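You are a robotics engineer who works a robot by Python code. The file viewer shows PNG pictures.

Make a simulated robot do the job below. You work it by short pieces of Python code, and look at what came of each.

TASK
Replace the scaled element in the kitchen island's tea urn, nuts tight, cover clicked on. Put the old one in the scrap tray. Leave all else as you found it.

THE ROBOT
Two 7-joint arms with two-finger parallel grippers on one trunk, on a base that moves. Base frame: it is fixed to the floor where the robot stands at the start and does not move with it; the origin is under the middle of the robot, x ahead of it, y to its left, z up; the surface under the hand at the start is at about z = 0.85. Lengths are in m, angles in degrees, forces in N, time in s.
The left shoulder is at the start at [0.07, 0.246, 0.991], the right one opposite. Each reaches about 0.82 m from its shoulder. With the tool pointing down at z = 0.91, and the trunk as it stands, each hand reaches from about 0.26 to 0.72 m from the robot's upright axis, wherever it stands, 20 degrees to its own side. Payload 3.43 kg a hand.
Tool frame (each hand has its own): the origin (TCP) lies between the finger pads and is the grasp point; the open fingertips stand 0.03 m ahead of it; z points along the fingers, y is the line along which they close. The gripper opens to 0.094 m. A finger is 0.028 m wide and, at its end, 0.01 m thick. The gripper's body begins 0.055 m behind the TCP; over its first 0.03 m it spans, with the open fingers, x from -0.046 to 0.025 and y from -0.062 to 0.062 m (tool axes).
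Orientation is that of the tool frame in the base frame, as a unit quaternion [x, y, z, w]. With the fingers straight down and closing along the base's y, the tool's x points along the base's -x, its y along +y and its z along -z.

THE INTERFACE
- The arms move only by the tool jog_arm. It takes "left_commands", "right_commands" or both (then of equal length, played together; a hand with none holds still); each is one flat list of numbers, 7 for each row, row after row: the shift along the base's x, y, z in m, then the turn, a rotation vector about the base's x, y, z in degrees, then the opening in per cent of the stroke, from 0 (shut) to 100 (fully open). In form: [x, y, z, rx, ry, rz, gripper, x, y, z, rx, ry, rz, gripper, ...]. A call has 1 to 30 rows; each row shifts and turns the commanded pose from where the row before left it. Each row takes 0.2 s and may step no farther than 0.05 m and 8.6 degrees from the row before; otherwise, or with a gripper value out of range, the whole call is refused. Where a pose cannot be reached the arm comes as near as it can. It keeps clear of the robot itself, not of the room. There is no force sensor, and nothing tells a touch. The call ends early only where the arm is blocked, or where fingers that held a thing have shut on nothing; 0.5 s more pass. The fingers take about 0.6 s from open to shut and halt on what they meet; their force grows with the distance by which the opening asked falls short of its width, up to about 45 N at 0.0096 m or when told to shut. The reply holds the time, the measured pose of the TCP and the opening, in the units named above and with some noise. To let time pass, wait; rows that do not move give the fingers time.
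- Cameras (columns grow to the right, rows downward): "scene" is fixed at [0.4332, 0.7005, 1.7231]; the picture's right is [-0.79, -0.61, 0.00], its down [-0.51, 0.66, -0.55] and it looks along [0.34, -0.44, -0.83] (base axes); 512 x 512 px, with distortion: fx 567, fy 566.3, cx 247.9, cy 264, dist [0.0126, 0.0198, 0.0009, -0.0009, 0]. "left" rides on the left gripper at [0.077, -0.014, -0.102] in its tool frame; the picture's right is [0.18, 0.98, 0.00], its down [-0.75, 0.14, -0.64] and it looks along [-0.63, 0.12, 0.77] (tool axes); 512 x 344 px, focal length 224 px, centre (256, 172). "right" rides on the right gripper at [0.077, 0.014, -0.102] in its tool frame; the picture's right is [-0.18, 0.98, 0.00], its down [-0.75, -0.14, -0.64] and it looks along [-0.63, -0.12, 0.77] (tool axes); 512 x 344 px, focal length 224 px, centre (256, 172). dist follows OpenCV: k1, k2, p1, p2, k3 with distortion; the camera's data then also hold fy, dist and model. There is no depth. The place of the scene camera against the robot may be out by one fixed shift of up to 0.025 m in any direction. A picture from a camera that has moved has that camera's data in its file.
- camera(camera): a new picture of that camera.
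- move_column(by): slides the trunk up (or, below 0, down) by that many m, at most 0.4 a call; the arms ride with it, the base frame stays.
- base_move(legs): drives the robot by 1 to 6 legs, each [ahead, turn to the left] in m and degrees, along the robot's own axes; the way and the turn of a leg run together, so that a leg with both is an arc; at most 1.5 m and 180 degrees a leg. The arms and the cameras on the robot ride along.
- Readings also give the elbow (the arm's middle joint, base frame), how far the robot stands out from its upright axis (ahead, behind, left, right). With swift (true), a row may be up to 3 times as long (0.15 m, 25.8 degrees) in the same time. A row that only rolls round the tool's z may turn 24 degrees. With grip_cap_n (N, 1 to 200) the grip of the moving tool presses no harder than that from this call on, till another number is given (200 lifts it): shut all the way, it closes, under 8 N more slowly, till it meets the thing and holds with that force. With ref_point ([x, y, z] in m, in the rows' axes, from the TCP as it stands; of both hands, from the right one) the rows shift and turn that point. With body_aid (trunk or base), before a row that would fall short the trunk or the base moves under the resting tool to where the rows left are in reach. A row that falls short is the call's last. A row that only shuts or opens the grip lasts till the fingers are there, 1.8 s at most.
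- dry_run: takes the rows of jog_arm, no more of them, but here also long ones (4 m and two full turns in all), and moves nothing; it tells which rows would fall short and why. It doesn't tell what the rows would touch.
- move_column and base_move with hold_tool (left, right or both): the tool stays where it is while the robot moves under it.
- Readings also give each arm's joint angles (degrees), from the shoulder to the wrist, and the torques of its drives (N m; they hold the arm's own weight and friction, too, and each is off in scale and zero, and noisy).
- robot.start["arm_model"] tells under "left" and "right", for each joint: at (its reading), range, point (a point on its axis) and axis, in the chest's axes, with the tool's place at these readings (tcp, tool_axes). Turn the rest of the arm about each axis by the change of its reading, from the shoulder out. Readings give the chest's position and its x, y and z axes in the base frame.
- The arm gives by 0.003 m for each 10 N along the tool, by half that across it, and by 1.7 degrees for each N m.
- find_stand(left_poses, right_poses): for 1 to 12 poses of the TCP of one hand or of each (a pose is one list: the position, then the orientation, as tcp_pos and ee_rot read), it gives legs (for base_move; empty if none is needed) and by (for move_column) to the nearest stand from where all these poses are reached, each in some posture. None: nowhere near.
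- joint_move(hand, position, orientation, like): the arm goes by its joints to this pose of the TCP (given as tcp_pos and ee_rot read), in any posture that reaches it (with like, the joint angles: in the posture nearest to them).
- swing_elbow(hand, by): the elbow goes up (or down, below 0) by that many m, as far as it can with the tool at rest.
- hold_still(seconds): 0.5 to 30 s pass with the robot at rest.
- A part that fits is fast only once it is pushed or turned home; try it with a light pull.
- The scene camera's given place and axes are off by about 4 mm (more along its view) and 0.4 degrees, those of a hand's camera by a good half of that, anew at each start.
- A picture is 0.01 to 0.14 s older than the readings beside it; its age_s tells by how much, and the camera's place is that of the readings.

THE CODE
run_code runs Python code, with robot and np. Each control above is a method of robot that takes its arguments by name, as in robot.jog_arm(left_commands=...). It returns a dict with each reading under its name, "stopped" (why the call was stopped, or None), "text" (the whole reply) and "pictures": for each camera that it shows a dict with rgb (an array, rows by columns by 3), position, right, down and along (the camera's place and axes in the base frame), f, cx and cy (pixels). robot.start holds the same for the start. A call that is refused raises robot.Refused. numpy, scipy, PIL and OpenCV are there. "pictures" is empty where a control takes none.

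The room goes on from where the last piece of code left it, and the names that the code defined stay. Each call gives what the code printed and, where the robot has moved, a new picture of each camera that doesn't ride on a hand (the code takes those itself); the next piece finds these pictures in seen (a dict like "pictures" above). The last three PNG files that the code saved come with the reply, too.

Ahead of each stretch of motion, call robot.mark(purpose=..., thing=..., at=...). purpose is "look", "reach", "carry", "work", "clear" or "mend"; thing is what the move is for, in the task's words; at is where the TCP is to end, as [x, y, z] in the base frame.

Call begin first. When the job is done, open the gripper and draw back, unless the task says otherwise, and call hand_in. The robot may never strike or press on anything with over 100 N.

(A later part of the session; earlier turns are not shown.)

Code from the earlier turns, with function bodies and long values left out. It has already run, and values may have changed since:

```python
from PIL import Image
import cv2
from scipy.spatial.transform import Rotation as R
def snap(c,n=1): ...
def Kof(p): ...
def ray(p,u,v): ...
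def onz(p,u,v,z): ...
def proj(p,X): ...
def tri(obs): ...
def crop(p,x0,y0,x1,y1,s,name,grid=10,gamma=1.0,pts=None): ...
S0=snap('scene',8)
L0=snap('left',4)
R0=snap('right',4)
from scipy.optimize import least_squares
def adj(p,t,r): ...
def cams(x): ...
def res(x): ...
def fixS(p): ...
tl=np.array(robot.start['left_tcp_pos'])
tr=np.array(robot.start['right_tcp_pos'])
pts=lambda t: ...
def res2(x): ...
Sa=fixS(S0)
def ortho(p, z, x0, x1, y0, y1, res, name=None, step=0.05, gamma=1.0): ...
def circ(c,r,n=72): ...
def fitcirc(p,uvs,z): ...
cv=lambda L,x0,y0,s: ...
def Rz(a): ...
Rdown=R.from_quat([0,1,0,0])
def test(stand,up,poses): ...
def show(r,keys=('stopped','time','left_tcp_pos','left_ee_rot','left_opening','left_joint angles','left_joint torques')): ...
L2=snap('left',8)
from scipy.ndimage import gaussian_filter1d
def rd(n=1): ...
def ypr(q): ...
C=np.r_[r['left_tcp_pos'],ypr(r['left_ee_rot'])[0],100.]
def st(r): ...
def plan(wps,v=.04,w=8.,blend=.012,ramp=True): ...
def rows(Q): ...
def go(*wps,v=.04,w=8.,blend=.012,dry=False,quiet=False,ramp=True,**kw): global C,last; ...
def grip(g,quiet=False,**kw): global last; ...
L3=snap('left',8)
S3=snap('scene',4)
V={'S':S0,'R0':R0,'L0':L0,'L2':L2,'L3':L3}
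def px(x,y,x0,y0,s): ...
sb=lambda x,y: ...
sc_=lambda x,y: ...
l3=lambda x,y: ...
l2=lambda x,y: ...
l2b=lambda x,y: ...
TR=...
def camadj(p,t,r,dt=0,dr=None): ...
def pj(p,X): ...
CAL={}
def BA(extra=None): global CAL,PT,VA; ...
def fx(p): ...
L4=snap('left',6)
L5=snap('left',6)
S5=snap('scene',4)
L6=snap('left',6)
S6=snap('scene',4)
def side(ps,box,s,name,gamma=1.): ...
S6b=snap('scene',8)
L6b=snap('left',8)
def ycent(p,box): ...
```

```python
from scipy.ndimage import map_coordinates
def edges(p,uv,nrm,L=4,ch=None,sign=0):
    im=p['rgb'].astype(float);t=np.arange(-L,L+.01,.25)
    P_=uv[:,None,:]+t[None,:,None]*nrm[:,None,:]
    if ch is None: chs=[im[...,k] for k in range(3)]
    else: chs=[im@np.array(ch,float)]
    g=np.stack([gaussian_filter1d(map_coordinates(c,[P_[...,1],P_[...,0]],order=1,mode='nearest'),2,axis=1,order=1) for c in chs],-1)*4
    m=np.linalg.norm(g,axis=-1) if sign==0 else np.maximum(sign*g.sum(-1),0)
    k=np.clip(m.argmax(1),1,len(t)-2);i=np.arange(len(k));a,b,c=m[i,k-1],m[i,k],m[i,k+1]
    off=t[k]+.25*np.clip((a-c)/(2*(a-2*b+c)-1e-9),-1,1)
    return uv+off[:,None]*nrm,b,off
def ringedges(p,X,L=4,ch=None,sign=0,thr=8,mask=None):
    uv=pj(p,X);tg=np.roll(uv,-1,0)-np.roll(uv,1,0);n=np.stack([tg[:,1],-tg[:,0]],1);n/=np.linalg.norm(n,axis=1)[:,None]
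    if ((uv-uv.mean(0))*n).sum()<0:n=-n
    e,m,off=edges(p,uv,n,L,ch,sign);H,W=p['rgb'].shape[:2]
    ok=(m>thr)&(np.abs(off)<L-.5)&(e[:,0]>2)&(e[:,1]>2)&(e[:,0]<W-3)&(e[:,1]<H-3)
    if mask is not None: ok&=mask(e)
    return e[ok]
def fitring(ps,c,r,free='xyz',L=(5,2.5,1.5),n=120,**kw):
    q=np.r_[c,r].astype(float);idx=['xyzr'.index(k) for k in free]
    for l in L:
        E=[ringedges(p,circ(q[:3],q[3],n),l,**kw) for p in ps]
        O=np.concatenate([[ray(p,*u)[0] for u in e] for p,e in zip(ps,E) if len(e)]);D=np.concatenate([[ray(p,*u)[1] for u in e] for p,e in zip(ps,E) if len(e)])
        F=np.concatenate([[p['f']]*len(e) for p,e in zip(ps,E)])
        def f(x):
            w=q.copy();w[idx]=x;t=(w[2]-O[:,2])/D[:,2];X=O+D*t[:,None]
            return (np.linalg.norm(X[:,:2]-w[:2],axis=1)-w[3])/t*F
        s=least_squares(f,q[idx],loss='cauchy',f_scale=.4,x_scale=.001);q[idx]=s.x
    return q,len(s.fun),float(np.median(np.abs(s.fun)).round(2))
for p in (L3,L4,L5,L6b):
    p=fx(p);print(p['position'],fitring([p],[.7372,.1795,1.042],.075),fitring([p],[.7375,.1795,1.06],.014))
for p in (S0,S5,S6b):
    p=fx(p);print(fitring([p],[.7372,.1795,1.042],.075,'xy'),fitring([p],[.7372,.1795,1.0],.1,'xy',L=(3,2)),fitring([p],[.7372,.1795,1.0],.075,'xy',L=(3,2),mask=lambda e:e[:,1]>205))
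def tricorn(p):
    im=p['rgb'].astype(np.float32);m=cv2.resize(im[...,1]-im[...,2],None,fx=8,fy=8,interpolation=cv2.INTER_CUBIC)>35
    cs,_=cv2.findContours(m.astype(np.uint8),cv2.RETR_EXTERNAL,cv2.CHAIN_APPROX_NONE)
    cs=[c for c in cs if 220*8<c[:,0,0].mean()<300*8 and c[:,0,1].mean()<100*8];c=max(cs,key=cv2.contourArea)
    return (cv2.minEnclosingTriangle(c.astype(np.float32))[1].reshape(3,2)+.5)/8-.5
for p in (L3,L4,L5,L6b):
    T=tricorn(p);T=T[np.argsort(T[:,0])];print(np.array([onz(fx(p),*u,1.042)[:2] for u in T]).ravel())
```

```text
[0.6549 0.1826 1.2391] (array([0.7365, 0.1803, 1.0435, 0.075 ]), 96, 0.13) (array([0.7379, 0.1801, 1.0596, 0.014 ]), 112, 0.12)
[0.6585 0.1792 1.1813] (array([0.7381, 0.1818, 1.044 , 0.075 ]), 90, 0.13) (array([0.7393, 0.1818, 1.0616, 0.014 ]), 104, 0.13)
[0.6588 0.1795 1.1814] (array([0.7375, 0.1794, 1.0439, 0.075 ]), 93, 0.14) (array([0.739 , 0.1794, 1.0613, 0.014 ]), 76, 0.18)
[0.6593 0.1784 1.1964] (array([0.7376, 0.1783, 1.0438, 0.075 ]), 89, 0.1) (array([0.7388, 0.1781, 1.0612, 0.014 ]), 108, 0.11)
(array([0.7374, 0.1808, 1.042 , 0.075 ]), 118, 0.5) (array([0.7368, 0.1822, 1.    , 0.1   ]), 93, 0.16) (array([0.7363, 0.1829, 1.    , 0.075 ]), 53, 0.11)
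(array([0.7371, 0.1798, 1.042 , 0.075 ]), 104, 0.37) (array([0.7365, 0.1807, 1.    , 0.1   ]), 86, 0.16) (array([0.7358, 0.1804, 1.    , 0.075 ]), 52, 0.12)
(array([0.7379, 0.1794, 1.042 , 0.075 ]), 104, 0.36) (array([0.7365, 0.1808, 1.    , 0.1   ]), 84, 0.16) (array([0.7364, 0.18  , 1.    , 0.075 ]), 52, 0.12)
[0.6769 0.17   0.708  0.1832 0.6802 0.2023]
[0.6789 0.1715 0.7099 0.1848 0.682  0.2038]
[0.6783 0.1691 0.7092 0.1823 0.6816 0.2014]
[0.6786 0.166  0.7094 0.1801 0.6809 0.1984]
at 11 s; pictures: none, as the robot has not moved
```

```python
robot.mark(purpose='mend',thing='tea urn cover',at=[.7375,.1805,1.0755])
grip(40)
go([.7375,.1805,1.0755,-10,40],v=.015)
L7=snap('left',6)
grip(0)
L8=snap('left',6)
robot.mark(purpose='work',thing='tea urn cover',at=[.7375,.1805,1.0795])
go([.7375,.1805,1.0795,-10,0],v=.002,ramp=False)
L9=snap('left',6);S9=snap('scene',6)
for p in (L7,L8,L9):
    p=fx(p);a=fitring([p],[.7372,.1795,1.044],.075);print(p['position'],a,a[0][:3]-p['position'])
side([L7,L8,L9],(130,20,390,230),2,'a.png',.7)
side([S6b,S9],(210,100,370,310),4,'b.png',.7)
```

```text
t 12.3 stop None cmd [  0.7372   0.18     1.0905 -10.      40.    ] pos [0.7373, 0.1781, 1.0929] ypr [-9.9  0.1  0. ] open 0.038 
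   q [154.1, -1.5, -61.4, 102.9, 48.0, -79.7, -17.2] tau [7.01, -7.79, -3.77, -4.16, -0.13, 0.09, -0.03]
t 13.4 stop None cmd [  0.7375   0.1805   1.0755 -10.      40.    ] pos [0.7377, 0.1795, 1.0761] ypr [-9.9  0.1  0. ] open 0.038 
   q [153.2, -0.7, -60.8, 104.0, 47.8, -76.9, -18.7] tau [6.47, -7.05, -3.68, -4.09, -0.13, 0.13, -0.06]
t 13.9 stop None cmd [  0.7375   0.1805   1.0755 -10.       0.    ] pos [0.7378, 0.1799, 1.0759] ypr [-9.9  0.1  0. ] open 0.0271 
   q [153.2, -0.6, -60.8, 103.9, 47.8, -76.9, -18.7] tau [6.78, -6.69, -3.55, -4.19, -0.01, 0.04, -0.01]
t 14.9 stop None cmd [  0.7375   0.1805   1.0795 -10.       0.    ] pos [0.7382, 0.1802, 1.0805] ypr [-9.9  0.1  0. ] open 0.0271 
   q [153.4, -0.7, -60.9, 103.6, 47.7, -77.5, -18.4] tau [7.34, -7.18, -4.2, -4.57, -0.14, -0.05, 0.05]
[0.6604 0.1777 1.1819] (array([0.7387, 0.1781, 1.0446, 0.075 ]), 92, 0.16) [ 0.0783  0.0004 -0.1373]
[0.6605 0.1781 1.1818] (array([0.7387, 0.1777, 1.0447, 0.075 ]), 92, 0.13) [ 0.0782 -0.0005 -0.1371]
[0.6603 0.1793 1.1838] (array([0.7383, 0.1789, 1.0466, 0.075 ]), 93, 0.12) [ 0.078  -0.0004 -0.1371]
at 15 s; pictures: scene, a.png, b.png
```

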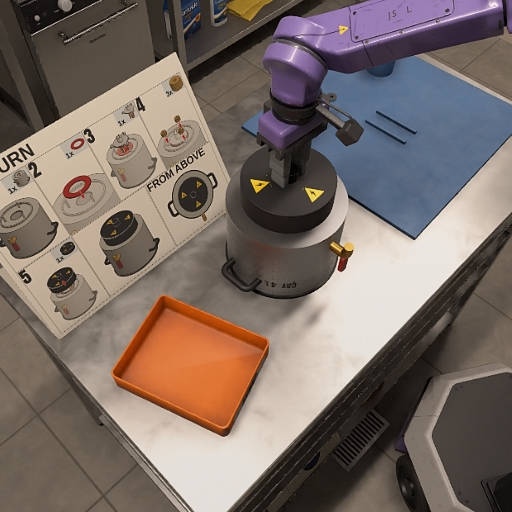

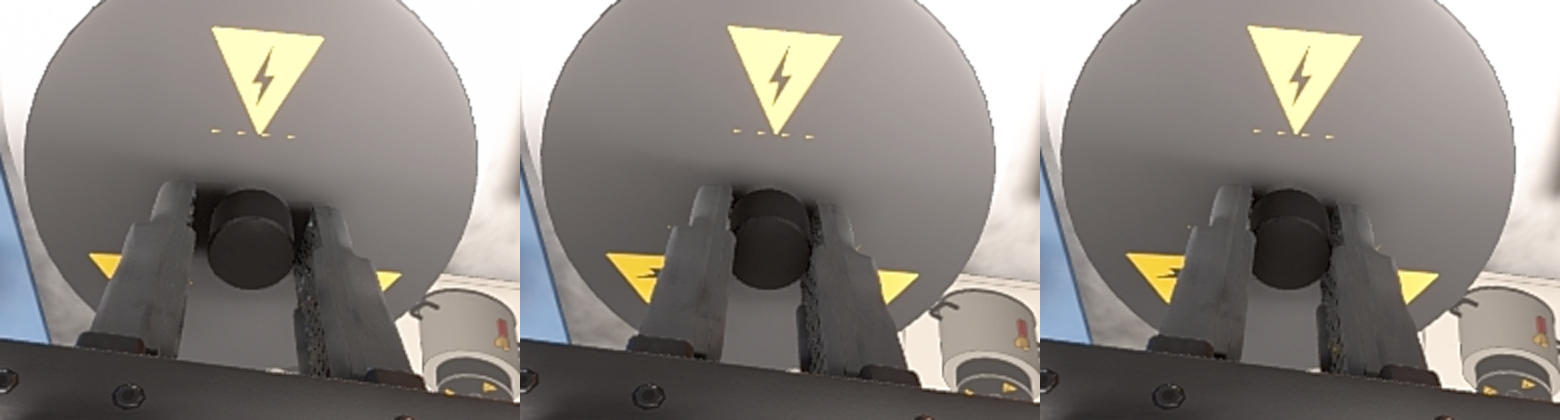

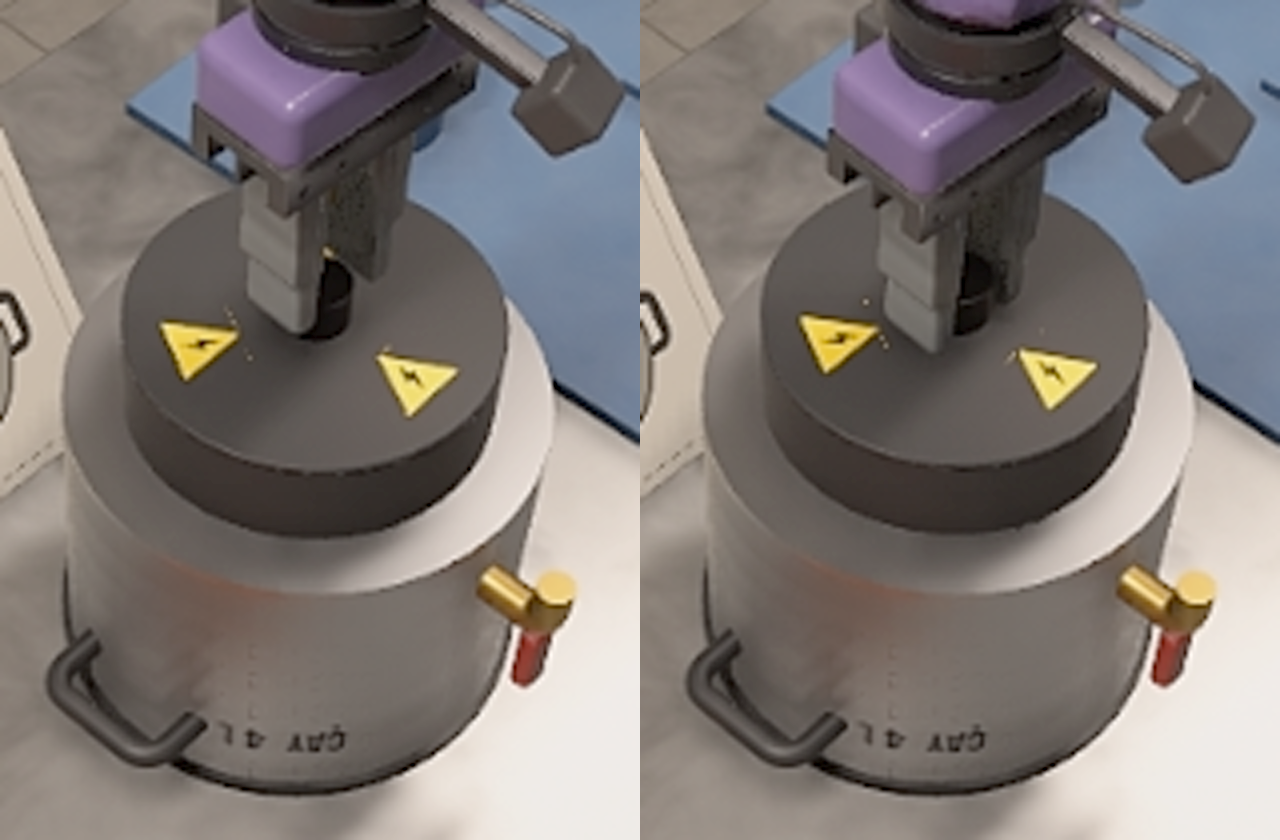

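```python
robot.mark(purpose='carry',thing='tea urn cover',at=[.7375,.1805,1.135])
go([.7375,.1805,1.0905,-10,0],v=.005)
L10=snap('left',4);S10=snap('scene',4)
p=fx(L10);a=fitring([p],p['position']+[.078,-.0004,-.137],.075);rel=a[0][:3]-p['position'];print(a,rel,ycent(S10,(338,238,358,255)))
if abs(rel[2]+.1371)<.001 and a[1]>80 and abs(ycent(S10,(338,238,358,255))[1]-244.6)<.4:
    go([.7375,.1805,1.135,-10,0],v=.02)
L11=snap('left',4);S11=snap('scene',4)
side([L10,L11],(130,20,390,230),2,'a.png',.7)
side([S10,S11],(210,100,370,310),4,'b.png',.7)
```

```text
t 16.1 stop None cmd [  0.7375   0.1805   1.0905 -10.       0.    ] pos [0.7384, 0.1812, 1.0911] ypr [-9.9  0.1  0. ] open 0.0271 
   q [154.3, -1.0, -61.3, 102.7, 47.5, -79.5, -17.1] tau [7.31, -8.4, -4.07, -4.75, -0.09, -0.04, 0.01]
(array([0.7367, 0.179 , 1.058 , 0.075 ]), 87, 0.13) [ 0.0781 -0.0005 -0.1371] [349.5544 244.6027]
t 17.3 stop None cmd [  0.7375   0.1805   1.135  -10.       0.    ] pos [0.7368, 0.1808, 1.1339] ypr [-9.9  0.1  0. ] open 0.0271 
   q [157.4, -1.9, -62.3, 98.3, 47.3, -87.5, -11.9] tau [6.99, -8.03, -3.58, -4.91, -0.02, -0.05, 0.0]
at 17 s; pictures: scene, a.png, b.png
```

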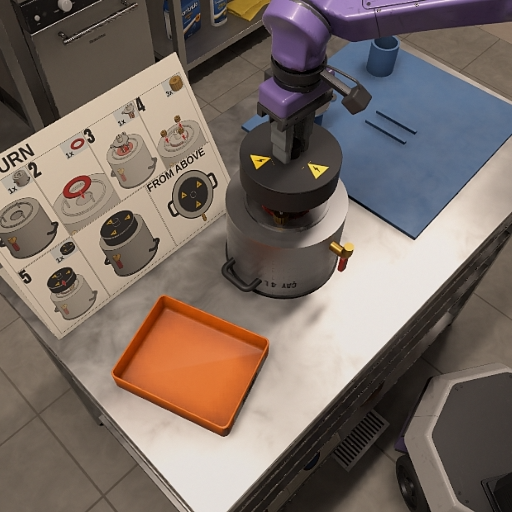

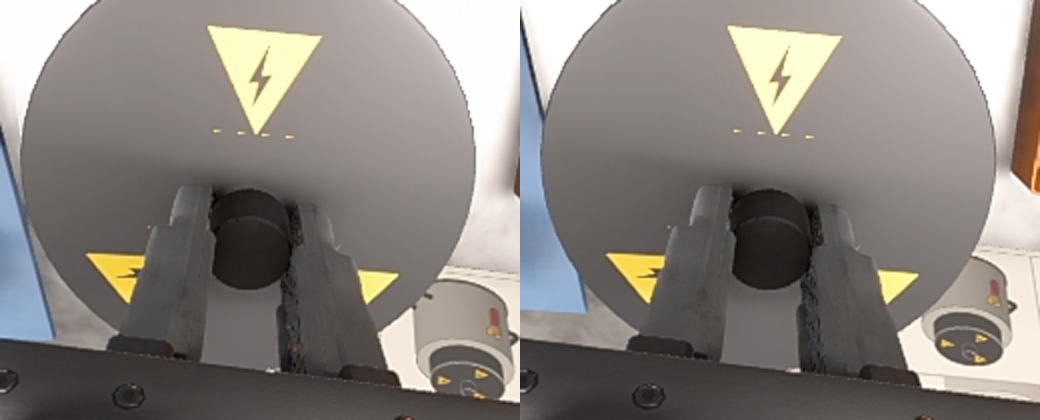

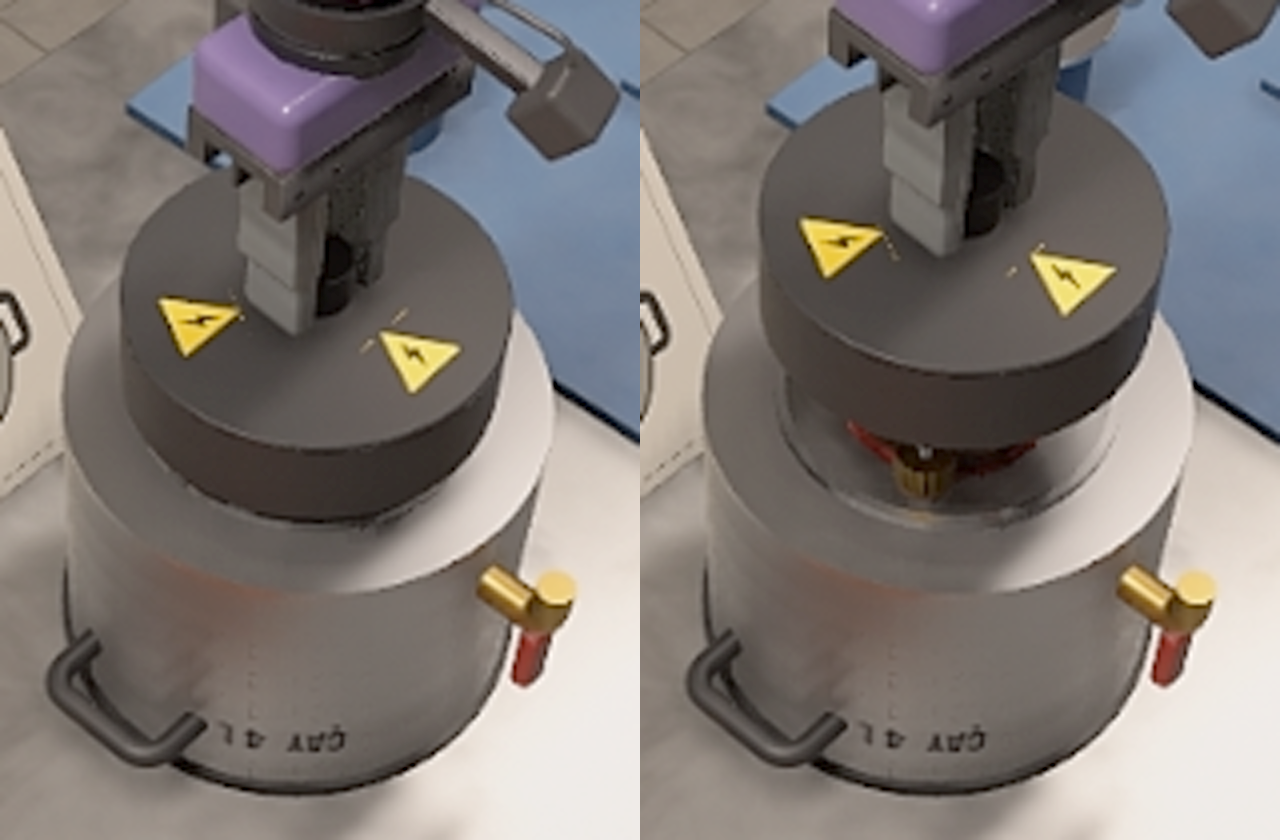

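```python
COV=[.62,-.29]
w=[[.70,.03,1.145,-15,0],[.63,-.25,1.02,-28,0],COV+[.98,-30,0],COV+[.945,-30,0]]
go(*w,dry=True)
robot.mark(purpose='carry',thing='tea urn cover',at=COV+[.931])
go(*w,blend=.02)
go(COV+[.931,-30,0],v=.007)
L12=snap('left',4);S12=snap('scene',12)
p=fx(L12);a=fitring([p],np.r_[COV,.899],.075);print(a,a[0][:3]-p['position'])
crop(S12,225,150,350,260,8,'a.png',10,.8)
crop(S12,400,80,512,200,7,'b.png',10,.7)
```

```text
every row is in reach
t 21.1 stop None cmd [  0.62   -0.29    0.945 -30.      0.   ] pos [0.6201, -0.2924, 0.9486] ypr [-29.8  -0.4   0. ] open 0.0271 
   q [140.4, -11.3, 10.4, 89.0, 17.9, -58.3, 38.4] tau [11.49, 3.47, -1.05, -4.08, -0.11, 0.09, -0.04]
t 22.4 stop None cmd [  0.62   -0.29    0.931 -30.      0.   ] pos [0.6211, -0.291, 0.9357] ypr [-29.9   0.1  -0.2] open 0.0271 
   q [138.8, -11.2, 10.1, 89.0, 17.5, -56.6, 37.5] tau [9.68, 3.39, -0.4, -3.08, -0.22, 0.18, -0.09]
(array([ 0.6212, -0.292 ,  0.9022,  0.075 ]), 90, 0.09) [ 0.0731 -0.0272 -0.1369]
at 22 s; pictures: scene, a.png, b.png
```

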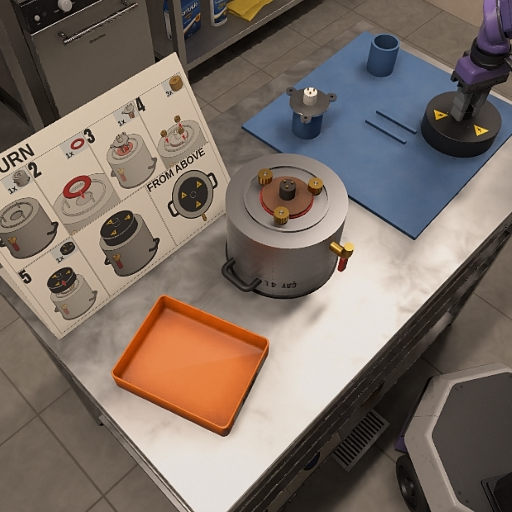

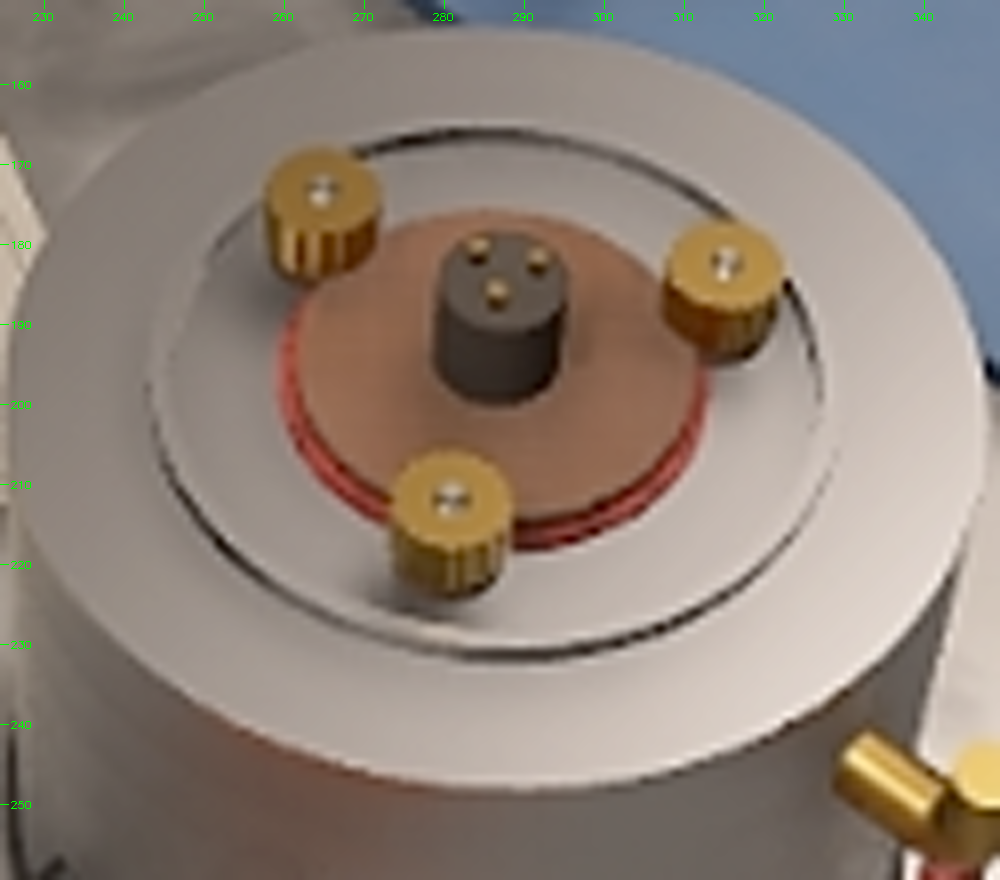

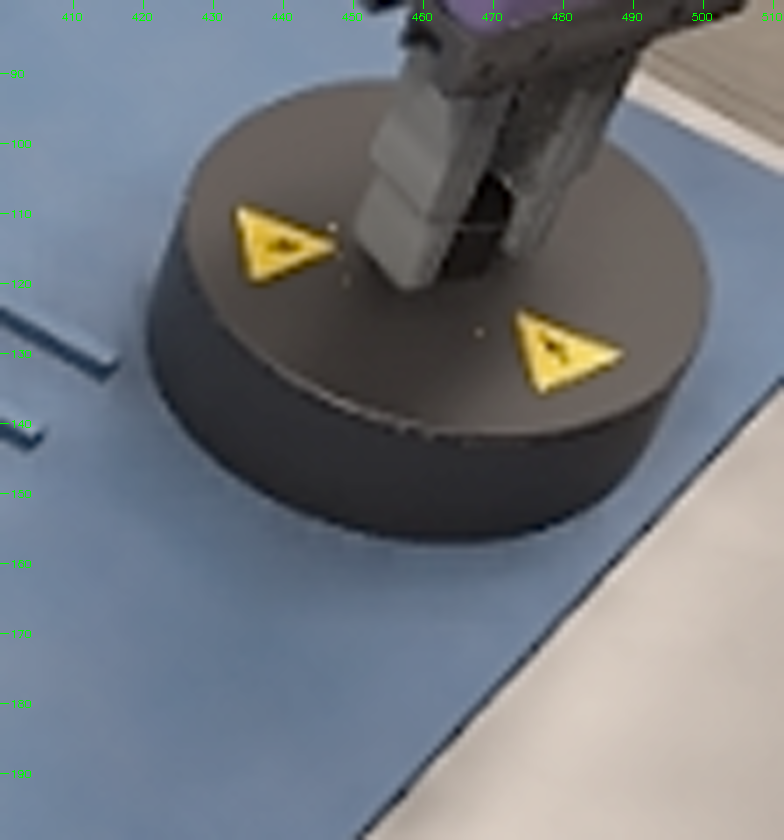

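```python
Sf=fx(S12)
print('card knob',tri([(fx(L3),*l3(695,664)),(fx(L2),*l2b(648,748)),(Sf,*px(773,617,0,40,4))]))
print('card nut',tri([(fx(L2),503,213),(Sf,*px(705,175,0,40,4))]))
print('card corner',onz(fx(L2),*l2b(50,642),.85))
u=fitring([Sf],[.7372,.1795,.998],.1,'xyz',L=(3,2));print('urn',u)
s8=lambda x,y:px(x,y,225,150,8)
for z in (1.018,1.022,1.026):
    N=np.array([onz(Sf,*s8(*q),z) for q in [(451,497),(725,264),(322,191)]]);print(z,N[:,:2].ravel(),N.mean(0),np.linalg.norm(N-N.mean(0),axis=1))
for n in N: print(fitring([Sf],onz(Sf,*pj(Sf,n),1.022),.012,'xyr',L=(2,1.5)))
for z in (1.03,1.035): print(fitring([Sf],onz(Sf,*s8(503,281),z),.013,'xyr',L=(2,1.5)))
for z in (1.004,1.008): print(fitring([Sf],onz(Sf,*s8(495,365),z),.04,'xyr',L=(2,1.5)))
```

```text
card knob (array([0.9136, 0.217 , 0.9141]), [0.0007, 0.0009, 0.0011])
card nut (array([0.9972, 0.1443, 1.0751]), [0.0002, 0.0002])
card corner [0.8688 0.1376 0.85  ]
urn (array([0.7366, 0.1808, 0.9997, 0.1   ]), 116, 0.15)
1.018 [0.7188 0.222  0.7099 0.1395 0.7861 0.1734] [0.7383 0.1783 1.018 ] [0.0478 0.048  0.0481]
1.022 [0.7171 0.2247 0.7083 0.1427 0.784  0.1764] [0.7365 0.1813 1.022 ] [0.0476 0.0477 0.0478]
1.026 [0.7154 0.2274 0.7066 0.1459 0.7819 0.1794] [0.7346 0.1842 1.026 ] [0.0473 0.0475 0.0475]
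(array([0.7165, 0.2253, 1.022 , 0.0117]), 120, 0.15)
(array([0.708 , 0.1429, 1.022 , 0.0117]), 119, 0.16)
(array([0.7837, 0.1764, 1.022 , 0.0117]), 118, 0.2)
(array([0.7373, 0.1793, 1.03  , 0.013 ]), 120, 0.11)
(array([0.735 , 0.183 , 1.035 , 0.0129]), 120, 0.11)
(array([0.7381, 0.1782, 1.004 , 0.0406]), 112, 0.19)
(array([0.7364, 0.1811, 1.008 , 0.0403]), 111, 0.2)
at 22 s; pictures: none, as the robot has not moved
```

```python
TC=dict(position=np.array([.077,-.014,-.102]),f=224.,cx=256.,cy=172.)
Rt=R.from_quat(robot.start['left_ee_rot'])
a_=np.array([-.6309,.1182,.7668]);r_=np.array([.1841,.9829,0]);TC.update(along=a_/np.linalg.norm(a_),right=r_/np.linalg.norm(r_));TC['down']=np.cross(TC['along'],TC['right'])
def onx(p,u,v,x):
    o,d=ray(p,u,v); return o+d*(x-o[0])/d[0]
for q in [(215,143),(125,137),(88,258),(30,263),(226,290),(470,190),(550,197),(585,328),(635,348)]:
    print(q,onx(fx(TC),*px(*q,200,90,6),.014))
COVC=C.copy();COVr=dict(last)
robot.mark(purpose='clear',thing='tea urn cover',at=COV+[.98])
grip(42)
L13=snap('left',4)
N2=np.array([.7083,.1425]);N1=np.array([.7168,.2248]);N3=np.array([.784,.176])
w=[COV+[.975,-30,42],[.64,-.2,1.05,-60,42],[.70,.08,1.10,-135,40],list(N2)+[1.08,-150,38]]
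go(*w,dry=True)
robot.mark(purpose='reach',thing='first nut',at=list(N2)+[1.042])
go(*w)
L14=snap('left',8);S14=snap('scene',4)
p=fx(L14)
crop(p,130,0,400,210,5,'a.png',20,.8,np.concatenate([pj(p,circ(np.r_[n,1.022],.0117,36)) for n in (N1,N2,N3)]))
```

```text
(215, 143) [ 0.014  -0.0152  0.0283]
(125, 137) [ 0.014  -0.0244  0.0262]
(88, 258) [ 0.014  -0.0248  0.0013]
(30, 263) [ 0.014  -0.0295 -0.0011]
(226, 290) [ 0.014  -0.0123 -0.0004]
(470, 190) [0.014  0.0124 0.0275]
(550, 197) [0.014  0.0216 0.0291]
(585, 328) [0.014  0.0216 0.0029]
(635, 348) [0.014  0.0262 0.0007]
t 22.9 stop None cmd [  0.62   -0.29    0.931 -30.     42.   ] pos [0.6211, -0.2899, 0.9334] ypr [-29.9   0.2  -0.2] open 0.0397 
   q [138.6, -11.2, 10.0, 89.0, 17.4, -56.4, 37.4] tau [10.67, 3.15, -0.93, -3.55, -0.17, 0.14, 0.03]
every row is in reach
t 27.5 stop None cmd [   0.7083    0.1425    1.08   -150.       38.    ] pos [0.7091, 0.1404, 1.0819] ypr [-149.9    0.2   -0.2] open 0.0365 
   q [122.9, 102.4, 85.5, 111.6, -10.8, -164.7, -25.4] tau [3.74, -7.25, 6.96, 0.64, -0.07, -0.03, 0.03]
at 28 s; pictures: scene, a.png
```

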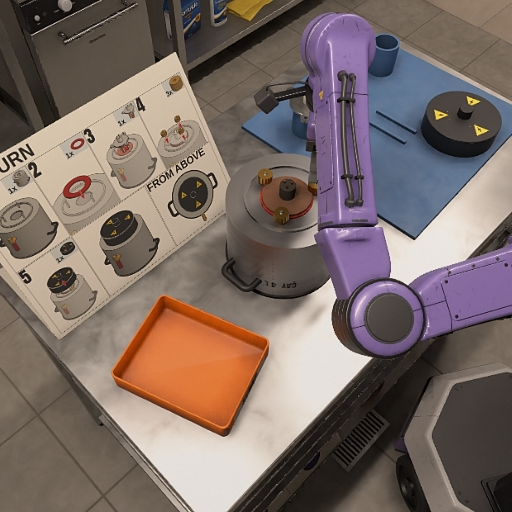

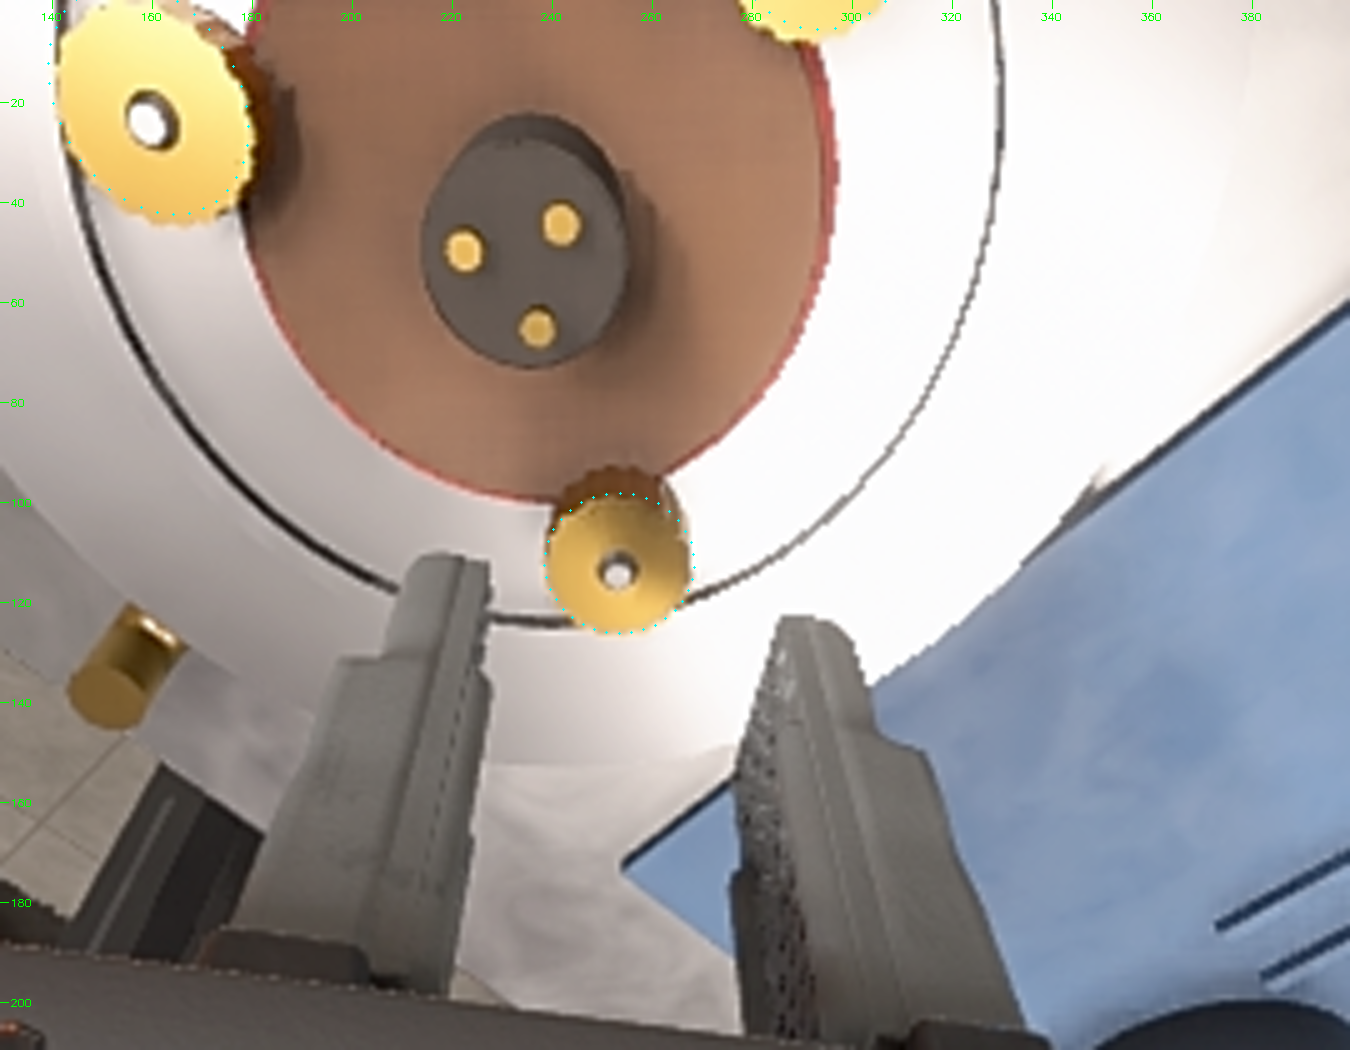

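```python
print(last['text'])
V['L14']=L14
p=fx(L14)
for n,N_ in (('N1',N1),('N2',N2)):
    a=fitring([p],np.r_[N_,1.022],.0119,'xyr',L=(3,2),ch=[.5,.5,-1]);b=fitring([p],a[0][:3],.003,'xyr',L=(2,1.5),ch=[.5,.5,0],sign=1);print(n,a,b)
    c_=fitring([Sf],np.r_[N_,1.022],.0117,'xyr',L=(2,1.5))
    TR[n]={'L14':pj(p,(a[0][:3]+b[0][:3])/2),'S':pj(Sf,c_[0][:3])}
for n,z,r0 in (('oplug',1.032,.013),('oflange',1.008,.04)):
    a=fitring([p],[.7366,.1808,z],r0,'xyr',L=(3,2));c_=fitring([Sf],[.7366,.1808,z],r0,'xyr',L=(2,1.5));print(n,a,c_)
    TR[n]={'L14':pj(p,a[0][:3]),'S':pj(Sf,c_[0][:3])}
def extra(c,Pn,x):
    T=camadj(TC,x[6:9],x[9:12]);o=[]
    g=lambda q:onx(T,*px(*q,200,90,6),.014)
    for a,b in (((215,143),(470,190)),((88,258),(585,328)),((30,263),(635,348))):
        o.append((g(a)[1]+g(b)[1])/2/.0004)
    o.append(((g((165,133))[2]+g((515,192))[2])/2-.03)/.0015)
    o.append((Pn['N1'][2]-Pn['N2'][2])/.0003)
    o+=list((Pn['oplug'][:2]-Pn['oflange'][:2])/.0003)
    zs=np.array([Pn[k+j][2] for k in 'ABC' for j in '012']);o+=list((zs-zs.mean())/.0005)
    return o
BA(extra)
T=fx(TC);print(T['position'])
```

```text
time: 27.5
left_tcp_pos: [0.7091, 0.1404, 1.0819]
left_ee_rot: [0.966, 0.26, -0.002, 0.001]
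left_opening: 0.0365
left_joint angles: [122.9, 102.4, 85.5, 111.6, -10.8, -164.7, -25.4]
left_joint torques: [3.74, -7.25, 6.96, 0.64, -0.07, -0.03, 0.03]
left_elbow: [0.4935, 0.3453, 1.1125]
right_tcp_pos: [0.4663, -0.5151, 1.305]
right_ee_rot: [0.334, 0.942, -0.001, 0.0]
right_opening: 0.0938
right_joint angles: [141.4, -4.2, 18.1, 29.2, 51.1, -147.5, 73.2]
right_joint torques: [17.01, 2.19, -0.31, -6.68, -0.1, 0.01, -0.23]
right_elbow: [0.1997, -0.3846, 1.3395]
left joints allow a turn about the tool's z of: [140.0, -240.0]
trunk travel left (down, up): [-0.711, 0.129]
robot x, y, heading: [0.1264, -0.0428, -39.1]
stands out: [0.618, 0.272, 0.612, 0.309]
chest position: [0.1247, -0.044, 1.1311]
chest axes: [[0.7774, -0.629, -0.0003], [0.629, 0.7774, 0.0001], [0.0002, -0.0002, 1.0]]
N1 (array([0.7161, 0.2236, 1.022 , 0.0118]), 99, 0.2) (array([0.7154, 0.2238, 1.022 , 0.0033]), 120, 0.12)
N2 (array([0.7079, 0.1423, 1.022 , 0.0115]), 101, 0.16) (array([0.7073, 0.1419, 1.022 , 0.0033]), 120, 0.1)
oplug (array([0.735 , 0.1806, 1.032 , 0.0128]), 118, 0.19) (array([0.7364, 0.1808, 1.032 , 0.013 ]), 120, 0.11)
oflange (array([0.7358, 0.1809, 1.008 , 0.0416]), 78, 0.15) (array([0.7364, 0.1811, 1.008 , 0.0403]), 112, 0.2)
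cost 23.49533376176986 67
[[ 0.0122  0.0052  0.0109 -0.006   0.0021 -0.0026]
 [ 0.0015  0.0008 -0.0034  0.0015  0.0006  0.0015]
 [ 0.0006 -0.0013  0.0019  0.0005 -0.0009 -0.0034]]
[[0.0024 0.0025 0.0028 0.0029 0.0028 0.0023]
 [0.0003 0.0007 0.0011 0.0026 0.0019 0.0017]
 [0.0014 0.0014 0.0013 0.0028 0.0028 0.0026]]
matNL [0.555  0.0099 0.8542] 0.34
r1n [ 0.6888 -0.1905  0.866 ] 0.15
r2n [ 0.6856 -0.2306  0.8662] 0.34
eN [ 0.8548 -0.0568  0.9327] 0.59
eR [ 0.848  -0.1401  0.9343] 0.4
eF [ 0.9226 -0.1039  0.9352] 0.3
plug [ 0.8745 -0.0998  0.9595] 0.33
A0 [0.7491 0.1535 1.0439] 0.37
A1 [0.747  0.1213 1.0434] 0.52
A2 [0.7754 0.1342 1.0438] 0.97
B0 [0.7548 0.2064 1.0439] 0.32
B1 [0.7837 0.2201 1.0435] 0.23
B2 [0.7583 0.238  1.0436] 0.26
C0 [0.7059 0.1845 1.0438] 0.55
C1 [0.6801 0.2023 1.0433] 0.49
C2 [0.677  0.172  1.0436] 0.08
knob [0.7366 0.1815 1.0614] 0.41
N1 [0.7165 0.2239 1.0201] 0.23
N2 [0.7083 0.1411 1.0201] 0.19
oplug [0.7364 0.1803 1.0315] 0.2
oflange [0.7367 0.1804 1.006 ] 0.35
[ 0.0788 -0.0128 -0.1051]
at 28 s; pictures: none, as the robot has not moved
```

```python
def toolview(p,yaw=None):
    # picture with its camera placed from the commanded pose (no reading noise)
    c=p['C'];M=(Rz(c[3])*Rdown).as_matrix();T=fx(TC);q=dict(p)
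    q['position']=c[:3]+M@T['position']
    for k in('right','down','along'):q[k]=M@T[k]
    return q
def look(n=6):
    p=snap('left',n);p['C']=C.copy();p['r']={k:v for k,v in last.items() if k!='pictures'};return p
L14['C']=C.copy();p=toolview(L14)
dz=VA['L14']['position'][2]-PT['N2'][2];zt=p['position'][2]-dz
n2=onz(p,*TR['N2']['L14'],zt);print(n2,onz(p,*TR['N1']['L14'],zt),np.degrees(np.cross(p['along'],fx(L14)['along'])))
robot.mark(purpose='reach',thing='first nut',at=[n2[0],n2[1],zt+.0195])
go([n2[0],n2[1],1.062,-150,38],[n2[0],n2[1],zt+.0195,-150,38],v=.02,blend=.005)
L15=look();S15=snap('scene',6);p=toolview(L15)
a=fitring([p],n2,.0119,'xyr',L=(3,2),ch=[.5,.5,-1]);b=fitring([p],a[0][:3],.0033,'xyr',L=(2,1.5),ch=[.5,.5,0],sign=1);print(a,b)
crop(p,170,40,350,200,6,'a.png',10,.8,np.r_[pj(p,circ(np.r_[C[:2],zt],.012,36)),pj(p,circ(np.r_[C[:2],zt],.0033,12))])
```

```text
[0.7092 0.1434 1.0184] [0.7175 0.2262 1.0184] [-0.2238  0.09    0.0927]
t 28.8 stop None cmd [   0.7092    0.1434    1.0379 -150.       38.    ] pos [0.7108, 0.1444, 1.0387] ypr [-149.7    0.2   -0.1] open 0.0365 
   q [122.3, 106.0, 80.1, 113.9, -28.4, -148.6, -41.3] tau [3.81, -7.35, 7.15, 0.59, -0.2, 0.1, -0.05]
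(array([0.7075, 0.1409, 1.0184, 0.0118]), 95, 0.17) (array([0.7069, 0.1402, 1.0184, 0.0034]), 97, 0.2)
at 29 s; pictures: scene, a.png
```

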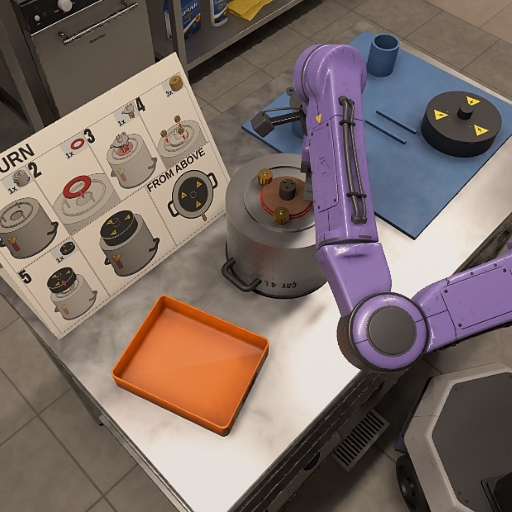

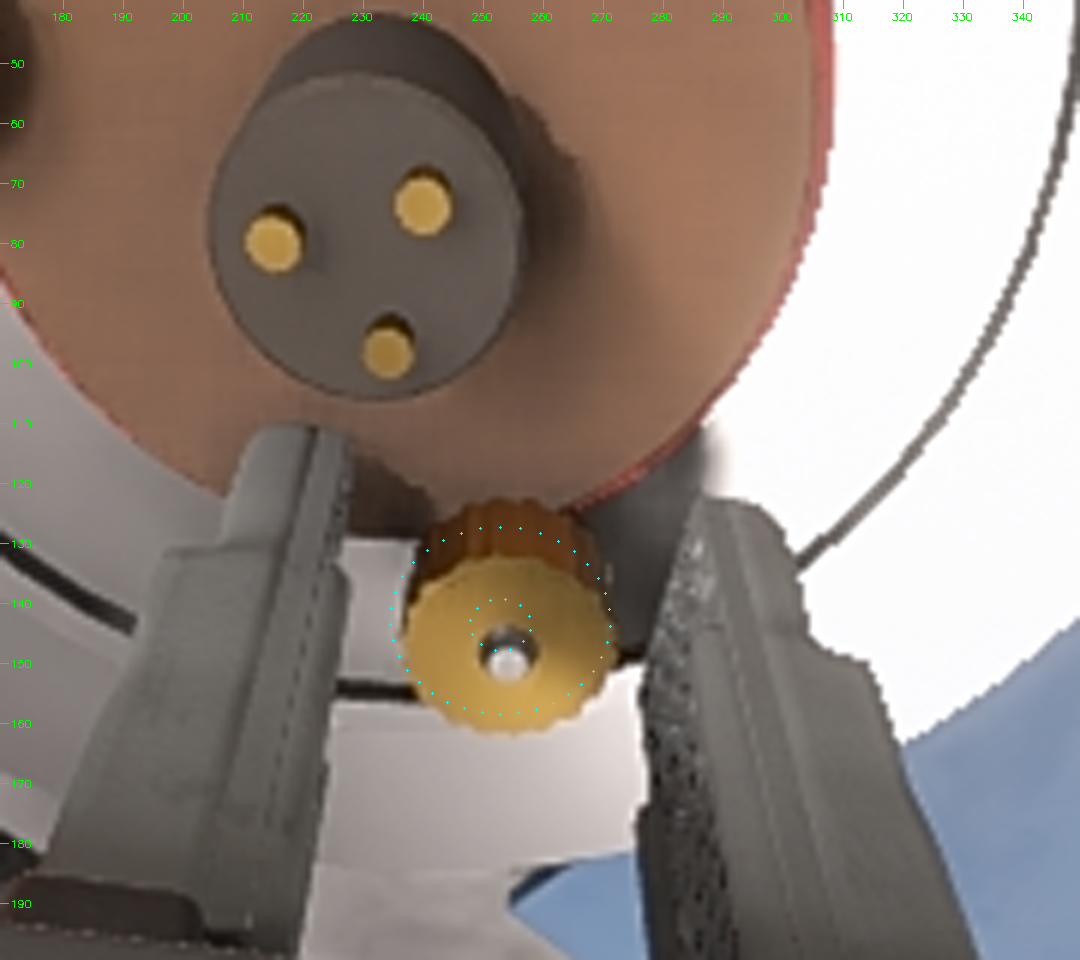

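```python
def urnpose(S):
    p=fx(S);u=fitring([p],[.7366,.1808,1.0],.1,'xy',L=(4,2,1.5));return u
def nutfit(L,z,c=None):
    p=toolview(L);c=L['C'][:2] if c is None else c
    a=fitring([p],np.r_[c,z],.0119,'xyr',L=(5,3,2),ch=[.5,.5,-1]);b=fitring([p],a[0][:3],.0033,'xyr',L=(2,1.5),ch=[.5,.5,0],sign=1);return a,b
go([.7078,.1410,C[2],-150,30])
L16=look(4);print(nutfit(L16,C[2]-.0185))
grip(0)
L17=look(4);S17=snap('scene',4);print(nutfit(L17,C[2]-.0185))
robot.mark(purpose='work',thing='first nut',at=list(C[:3]))
go([*C[:3],-130,0],w=10,ramp=False)
L18=look(4);S18=snap('scene',4);print(nutfit(L18,C[2]-.0185))
for S in (S12,S15,S17,S18):print(urnpose(S),fitring([fx(S)],np.r_[N1,1.0205],.0117,'xy',L=(3,2,1.5))[0],fitring([fx(S)],np.r_[N3,1.0205],.0117,'xy',L=(3,2,1.5))[0])
side([L16,L17,L18],(170,40,340,200),3,'a.png',.8)
```

```text
t 29.5 stop None cmd [   0.7078    0.141     1.0379 -150.       30.    ] pos [0.7081, 0.141, 1.0387] ypr [-149.7    0.2   -0.1] open 0.0276 
   q [122.2, 105.9, 80.1, 114.4, -28.4, -148.3, -40.9] tau [3.72, -7.8, 7.37, 0.61, -0.11, 0.04, -0.05]
((array([0.7076, 0.1415, 1.0194, 0.0113]), 71, 0.22), (array([0.7077, 0.1412, 1.0194, 0.0036]), 104, 0.3))
t 30.1 stop None cmd [   0.7078    0.141     1.0379 -150.        0.    ] pos [0.7079, 0.1414, 1.0388] ypr [-149.7    0.3   -0.2] open 0.0228 
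   q [122.1, 105.9, 80.2, 114.3, -28.2, -148.4, -40.8] tau [4.35, -8.0, 8.18, 0.33, -0.27, -0.02, -0.03]
((array([0.7062, 0.1393, 1.0194, 0.0091]), 65, 0.3), (array([0.7079, 0.1404, 1.0194, 0.0034]), 81, 0.14))
t 31.1 stop None cmd [   0.7078    0.141     1.0379 -130.        0.    ] pos [0.7078, 0.1412, 1.0388] ypr [-129.9   -0.1    0.2] open 0.0228 
   q [117.9, 105.7, 83.6, 114.6, -29.7, -146.0, -22.8] tau [3.28, -7.95, 7.31, 0.92, 0.3, 0.45, 0.03]
((array([0.7084, 0.1412, 1.0194, 0.0116]), 75, 0.29), (array([0.708 , 0.1406, 1.0194, 0.0033]), 96, 0.16))
(array([0.736 , 0.1811, 1.    , 0.1   ]), 115, 0.14) [0.7166 0.2244 1.0205 0.0117] [0.784  0.1754 1.0205 0.0117]
(array([0.7361, 0.1812, 1.    , 0.1   ]), 99, 0.29) [0.7164 0.2245 1.0205 0.0117] [0.784  0.1753 1.0205 0.0117]
(array([0.7361, 0.181 , 1.    , 0.1   ]), 99, 0.27) [0.7165 0.2241 1.0205 0.0117] [0.784  0.1753 1.0205 0.0117]
(array([0.736, 0.181, 1.   , 0.1  ]), 90, 0.22) [0.7166 0.2242 1.0205 0.0117] [0.784  0.1754 1.0205 0.0117]
at 31 s; pictures: scene, a.png
```

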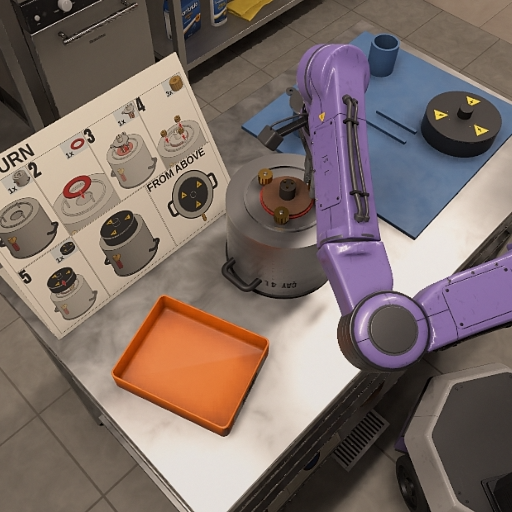

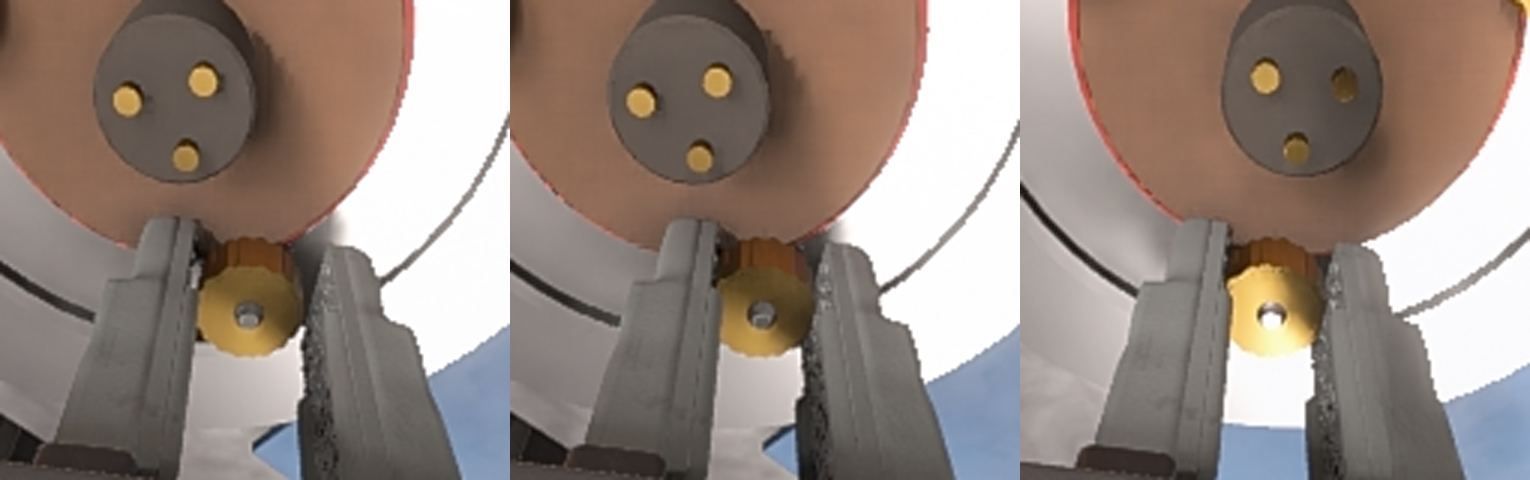

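```python
def allow(): return last.get("left joints allow a turn about the tool's z of")
print(allow())
go([*C[:3],40,0],w=20)
print(allow(),last['left_elbow'])
L19=look(6);S19=snap('scene',4);print(nutfit(L19,C[2]-.0185))
def ucheck(S): print(urnpose(S),*[fitring([fx(S)],np.r_[n,1.0205],.0117,'xy',L=(3,2,1.5))[0][:2] for n in (N1,N3)],ycent(S,(338,238,358,255)))
ucheck(S19)
side([L18,L19],(200,90,310,180),6,'a.png',.8)
```

```text
[160.0, -210.0]
t 33.6 stop None cmd [ 0.7078  0.141   1.0379 40.      0.    ] pos [0.7089, 0.1419, 1.0386] ypr [40.1  0.  -0. ] open 0.0228 
   q [86.6, 106.7, 109.3, 114.3, -34.4, -131.3, 135.7] tau [3.23, 0.73, 7.95, -0.05, -0.3, 0.29, 0.0]
[330.0, -40.0] [0.4674, 0.3577, 1.1431]
((array([0.7076, 0.1412, 1.0194, 0.0117]), 54, 0.2), (array([0.7073, 0.1412, 1.0194, 0.0033]), 83, 0.08))
(array([0.736, 0.181, 1.   , 0.1  ]), 85, 0.23) [0.7166 0.2243] [0.784  0.1754] [347.8065 244.6708]
at 34 s; pictures: scene, a.png
```

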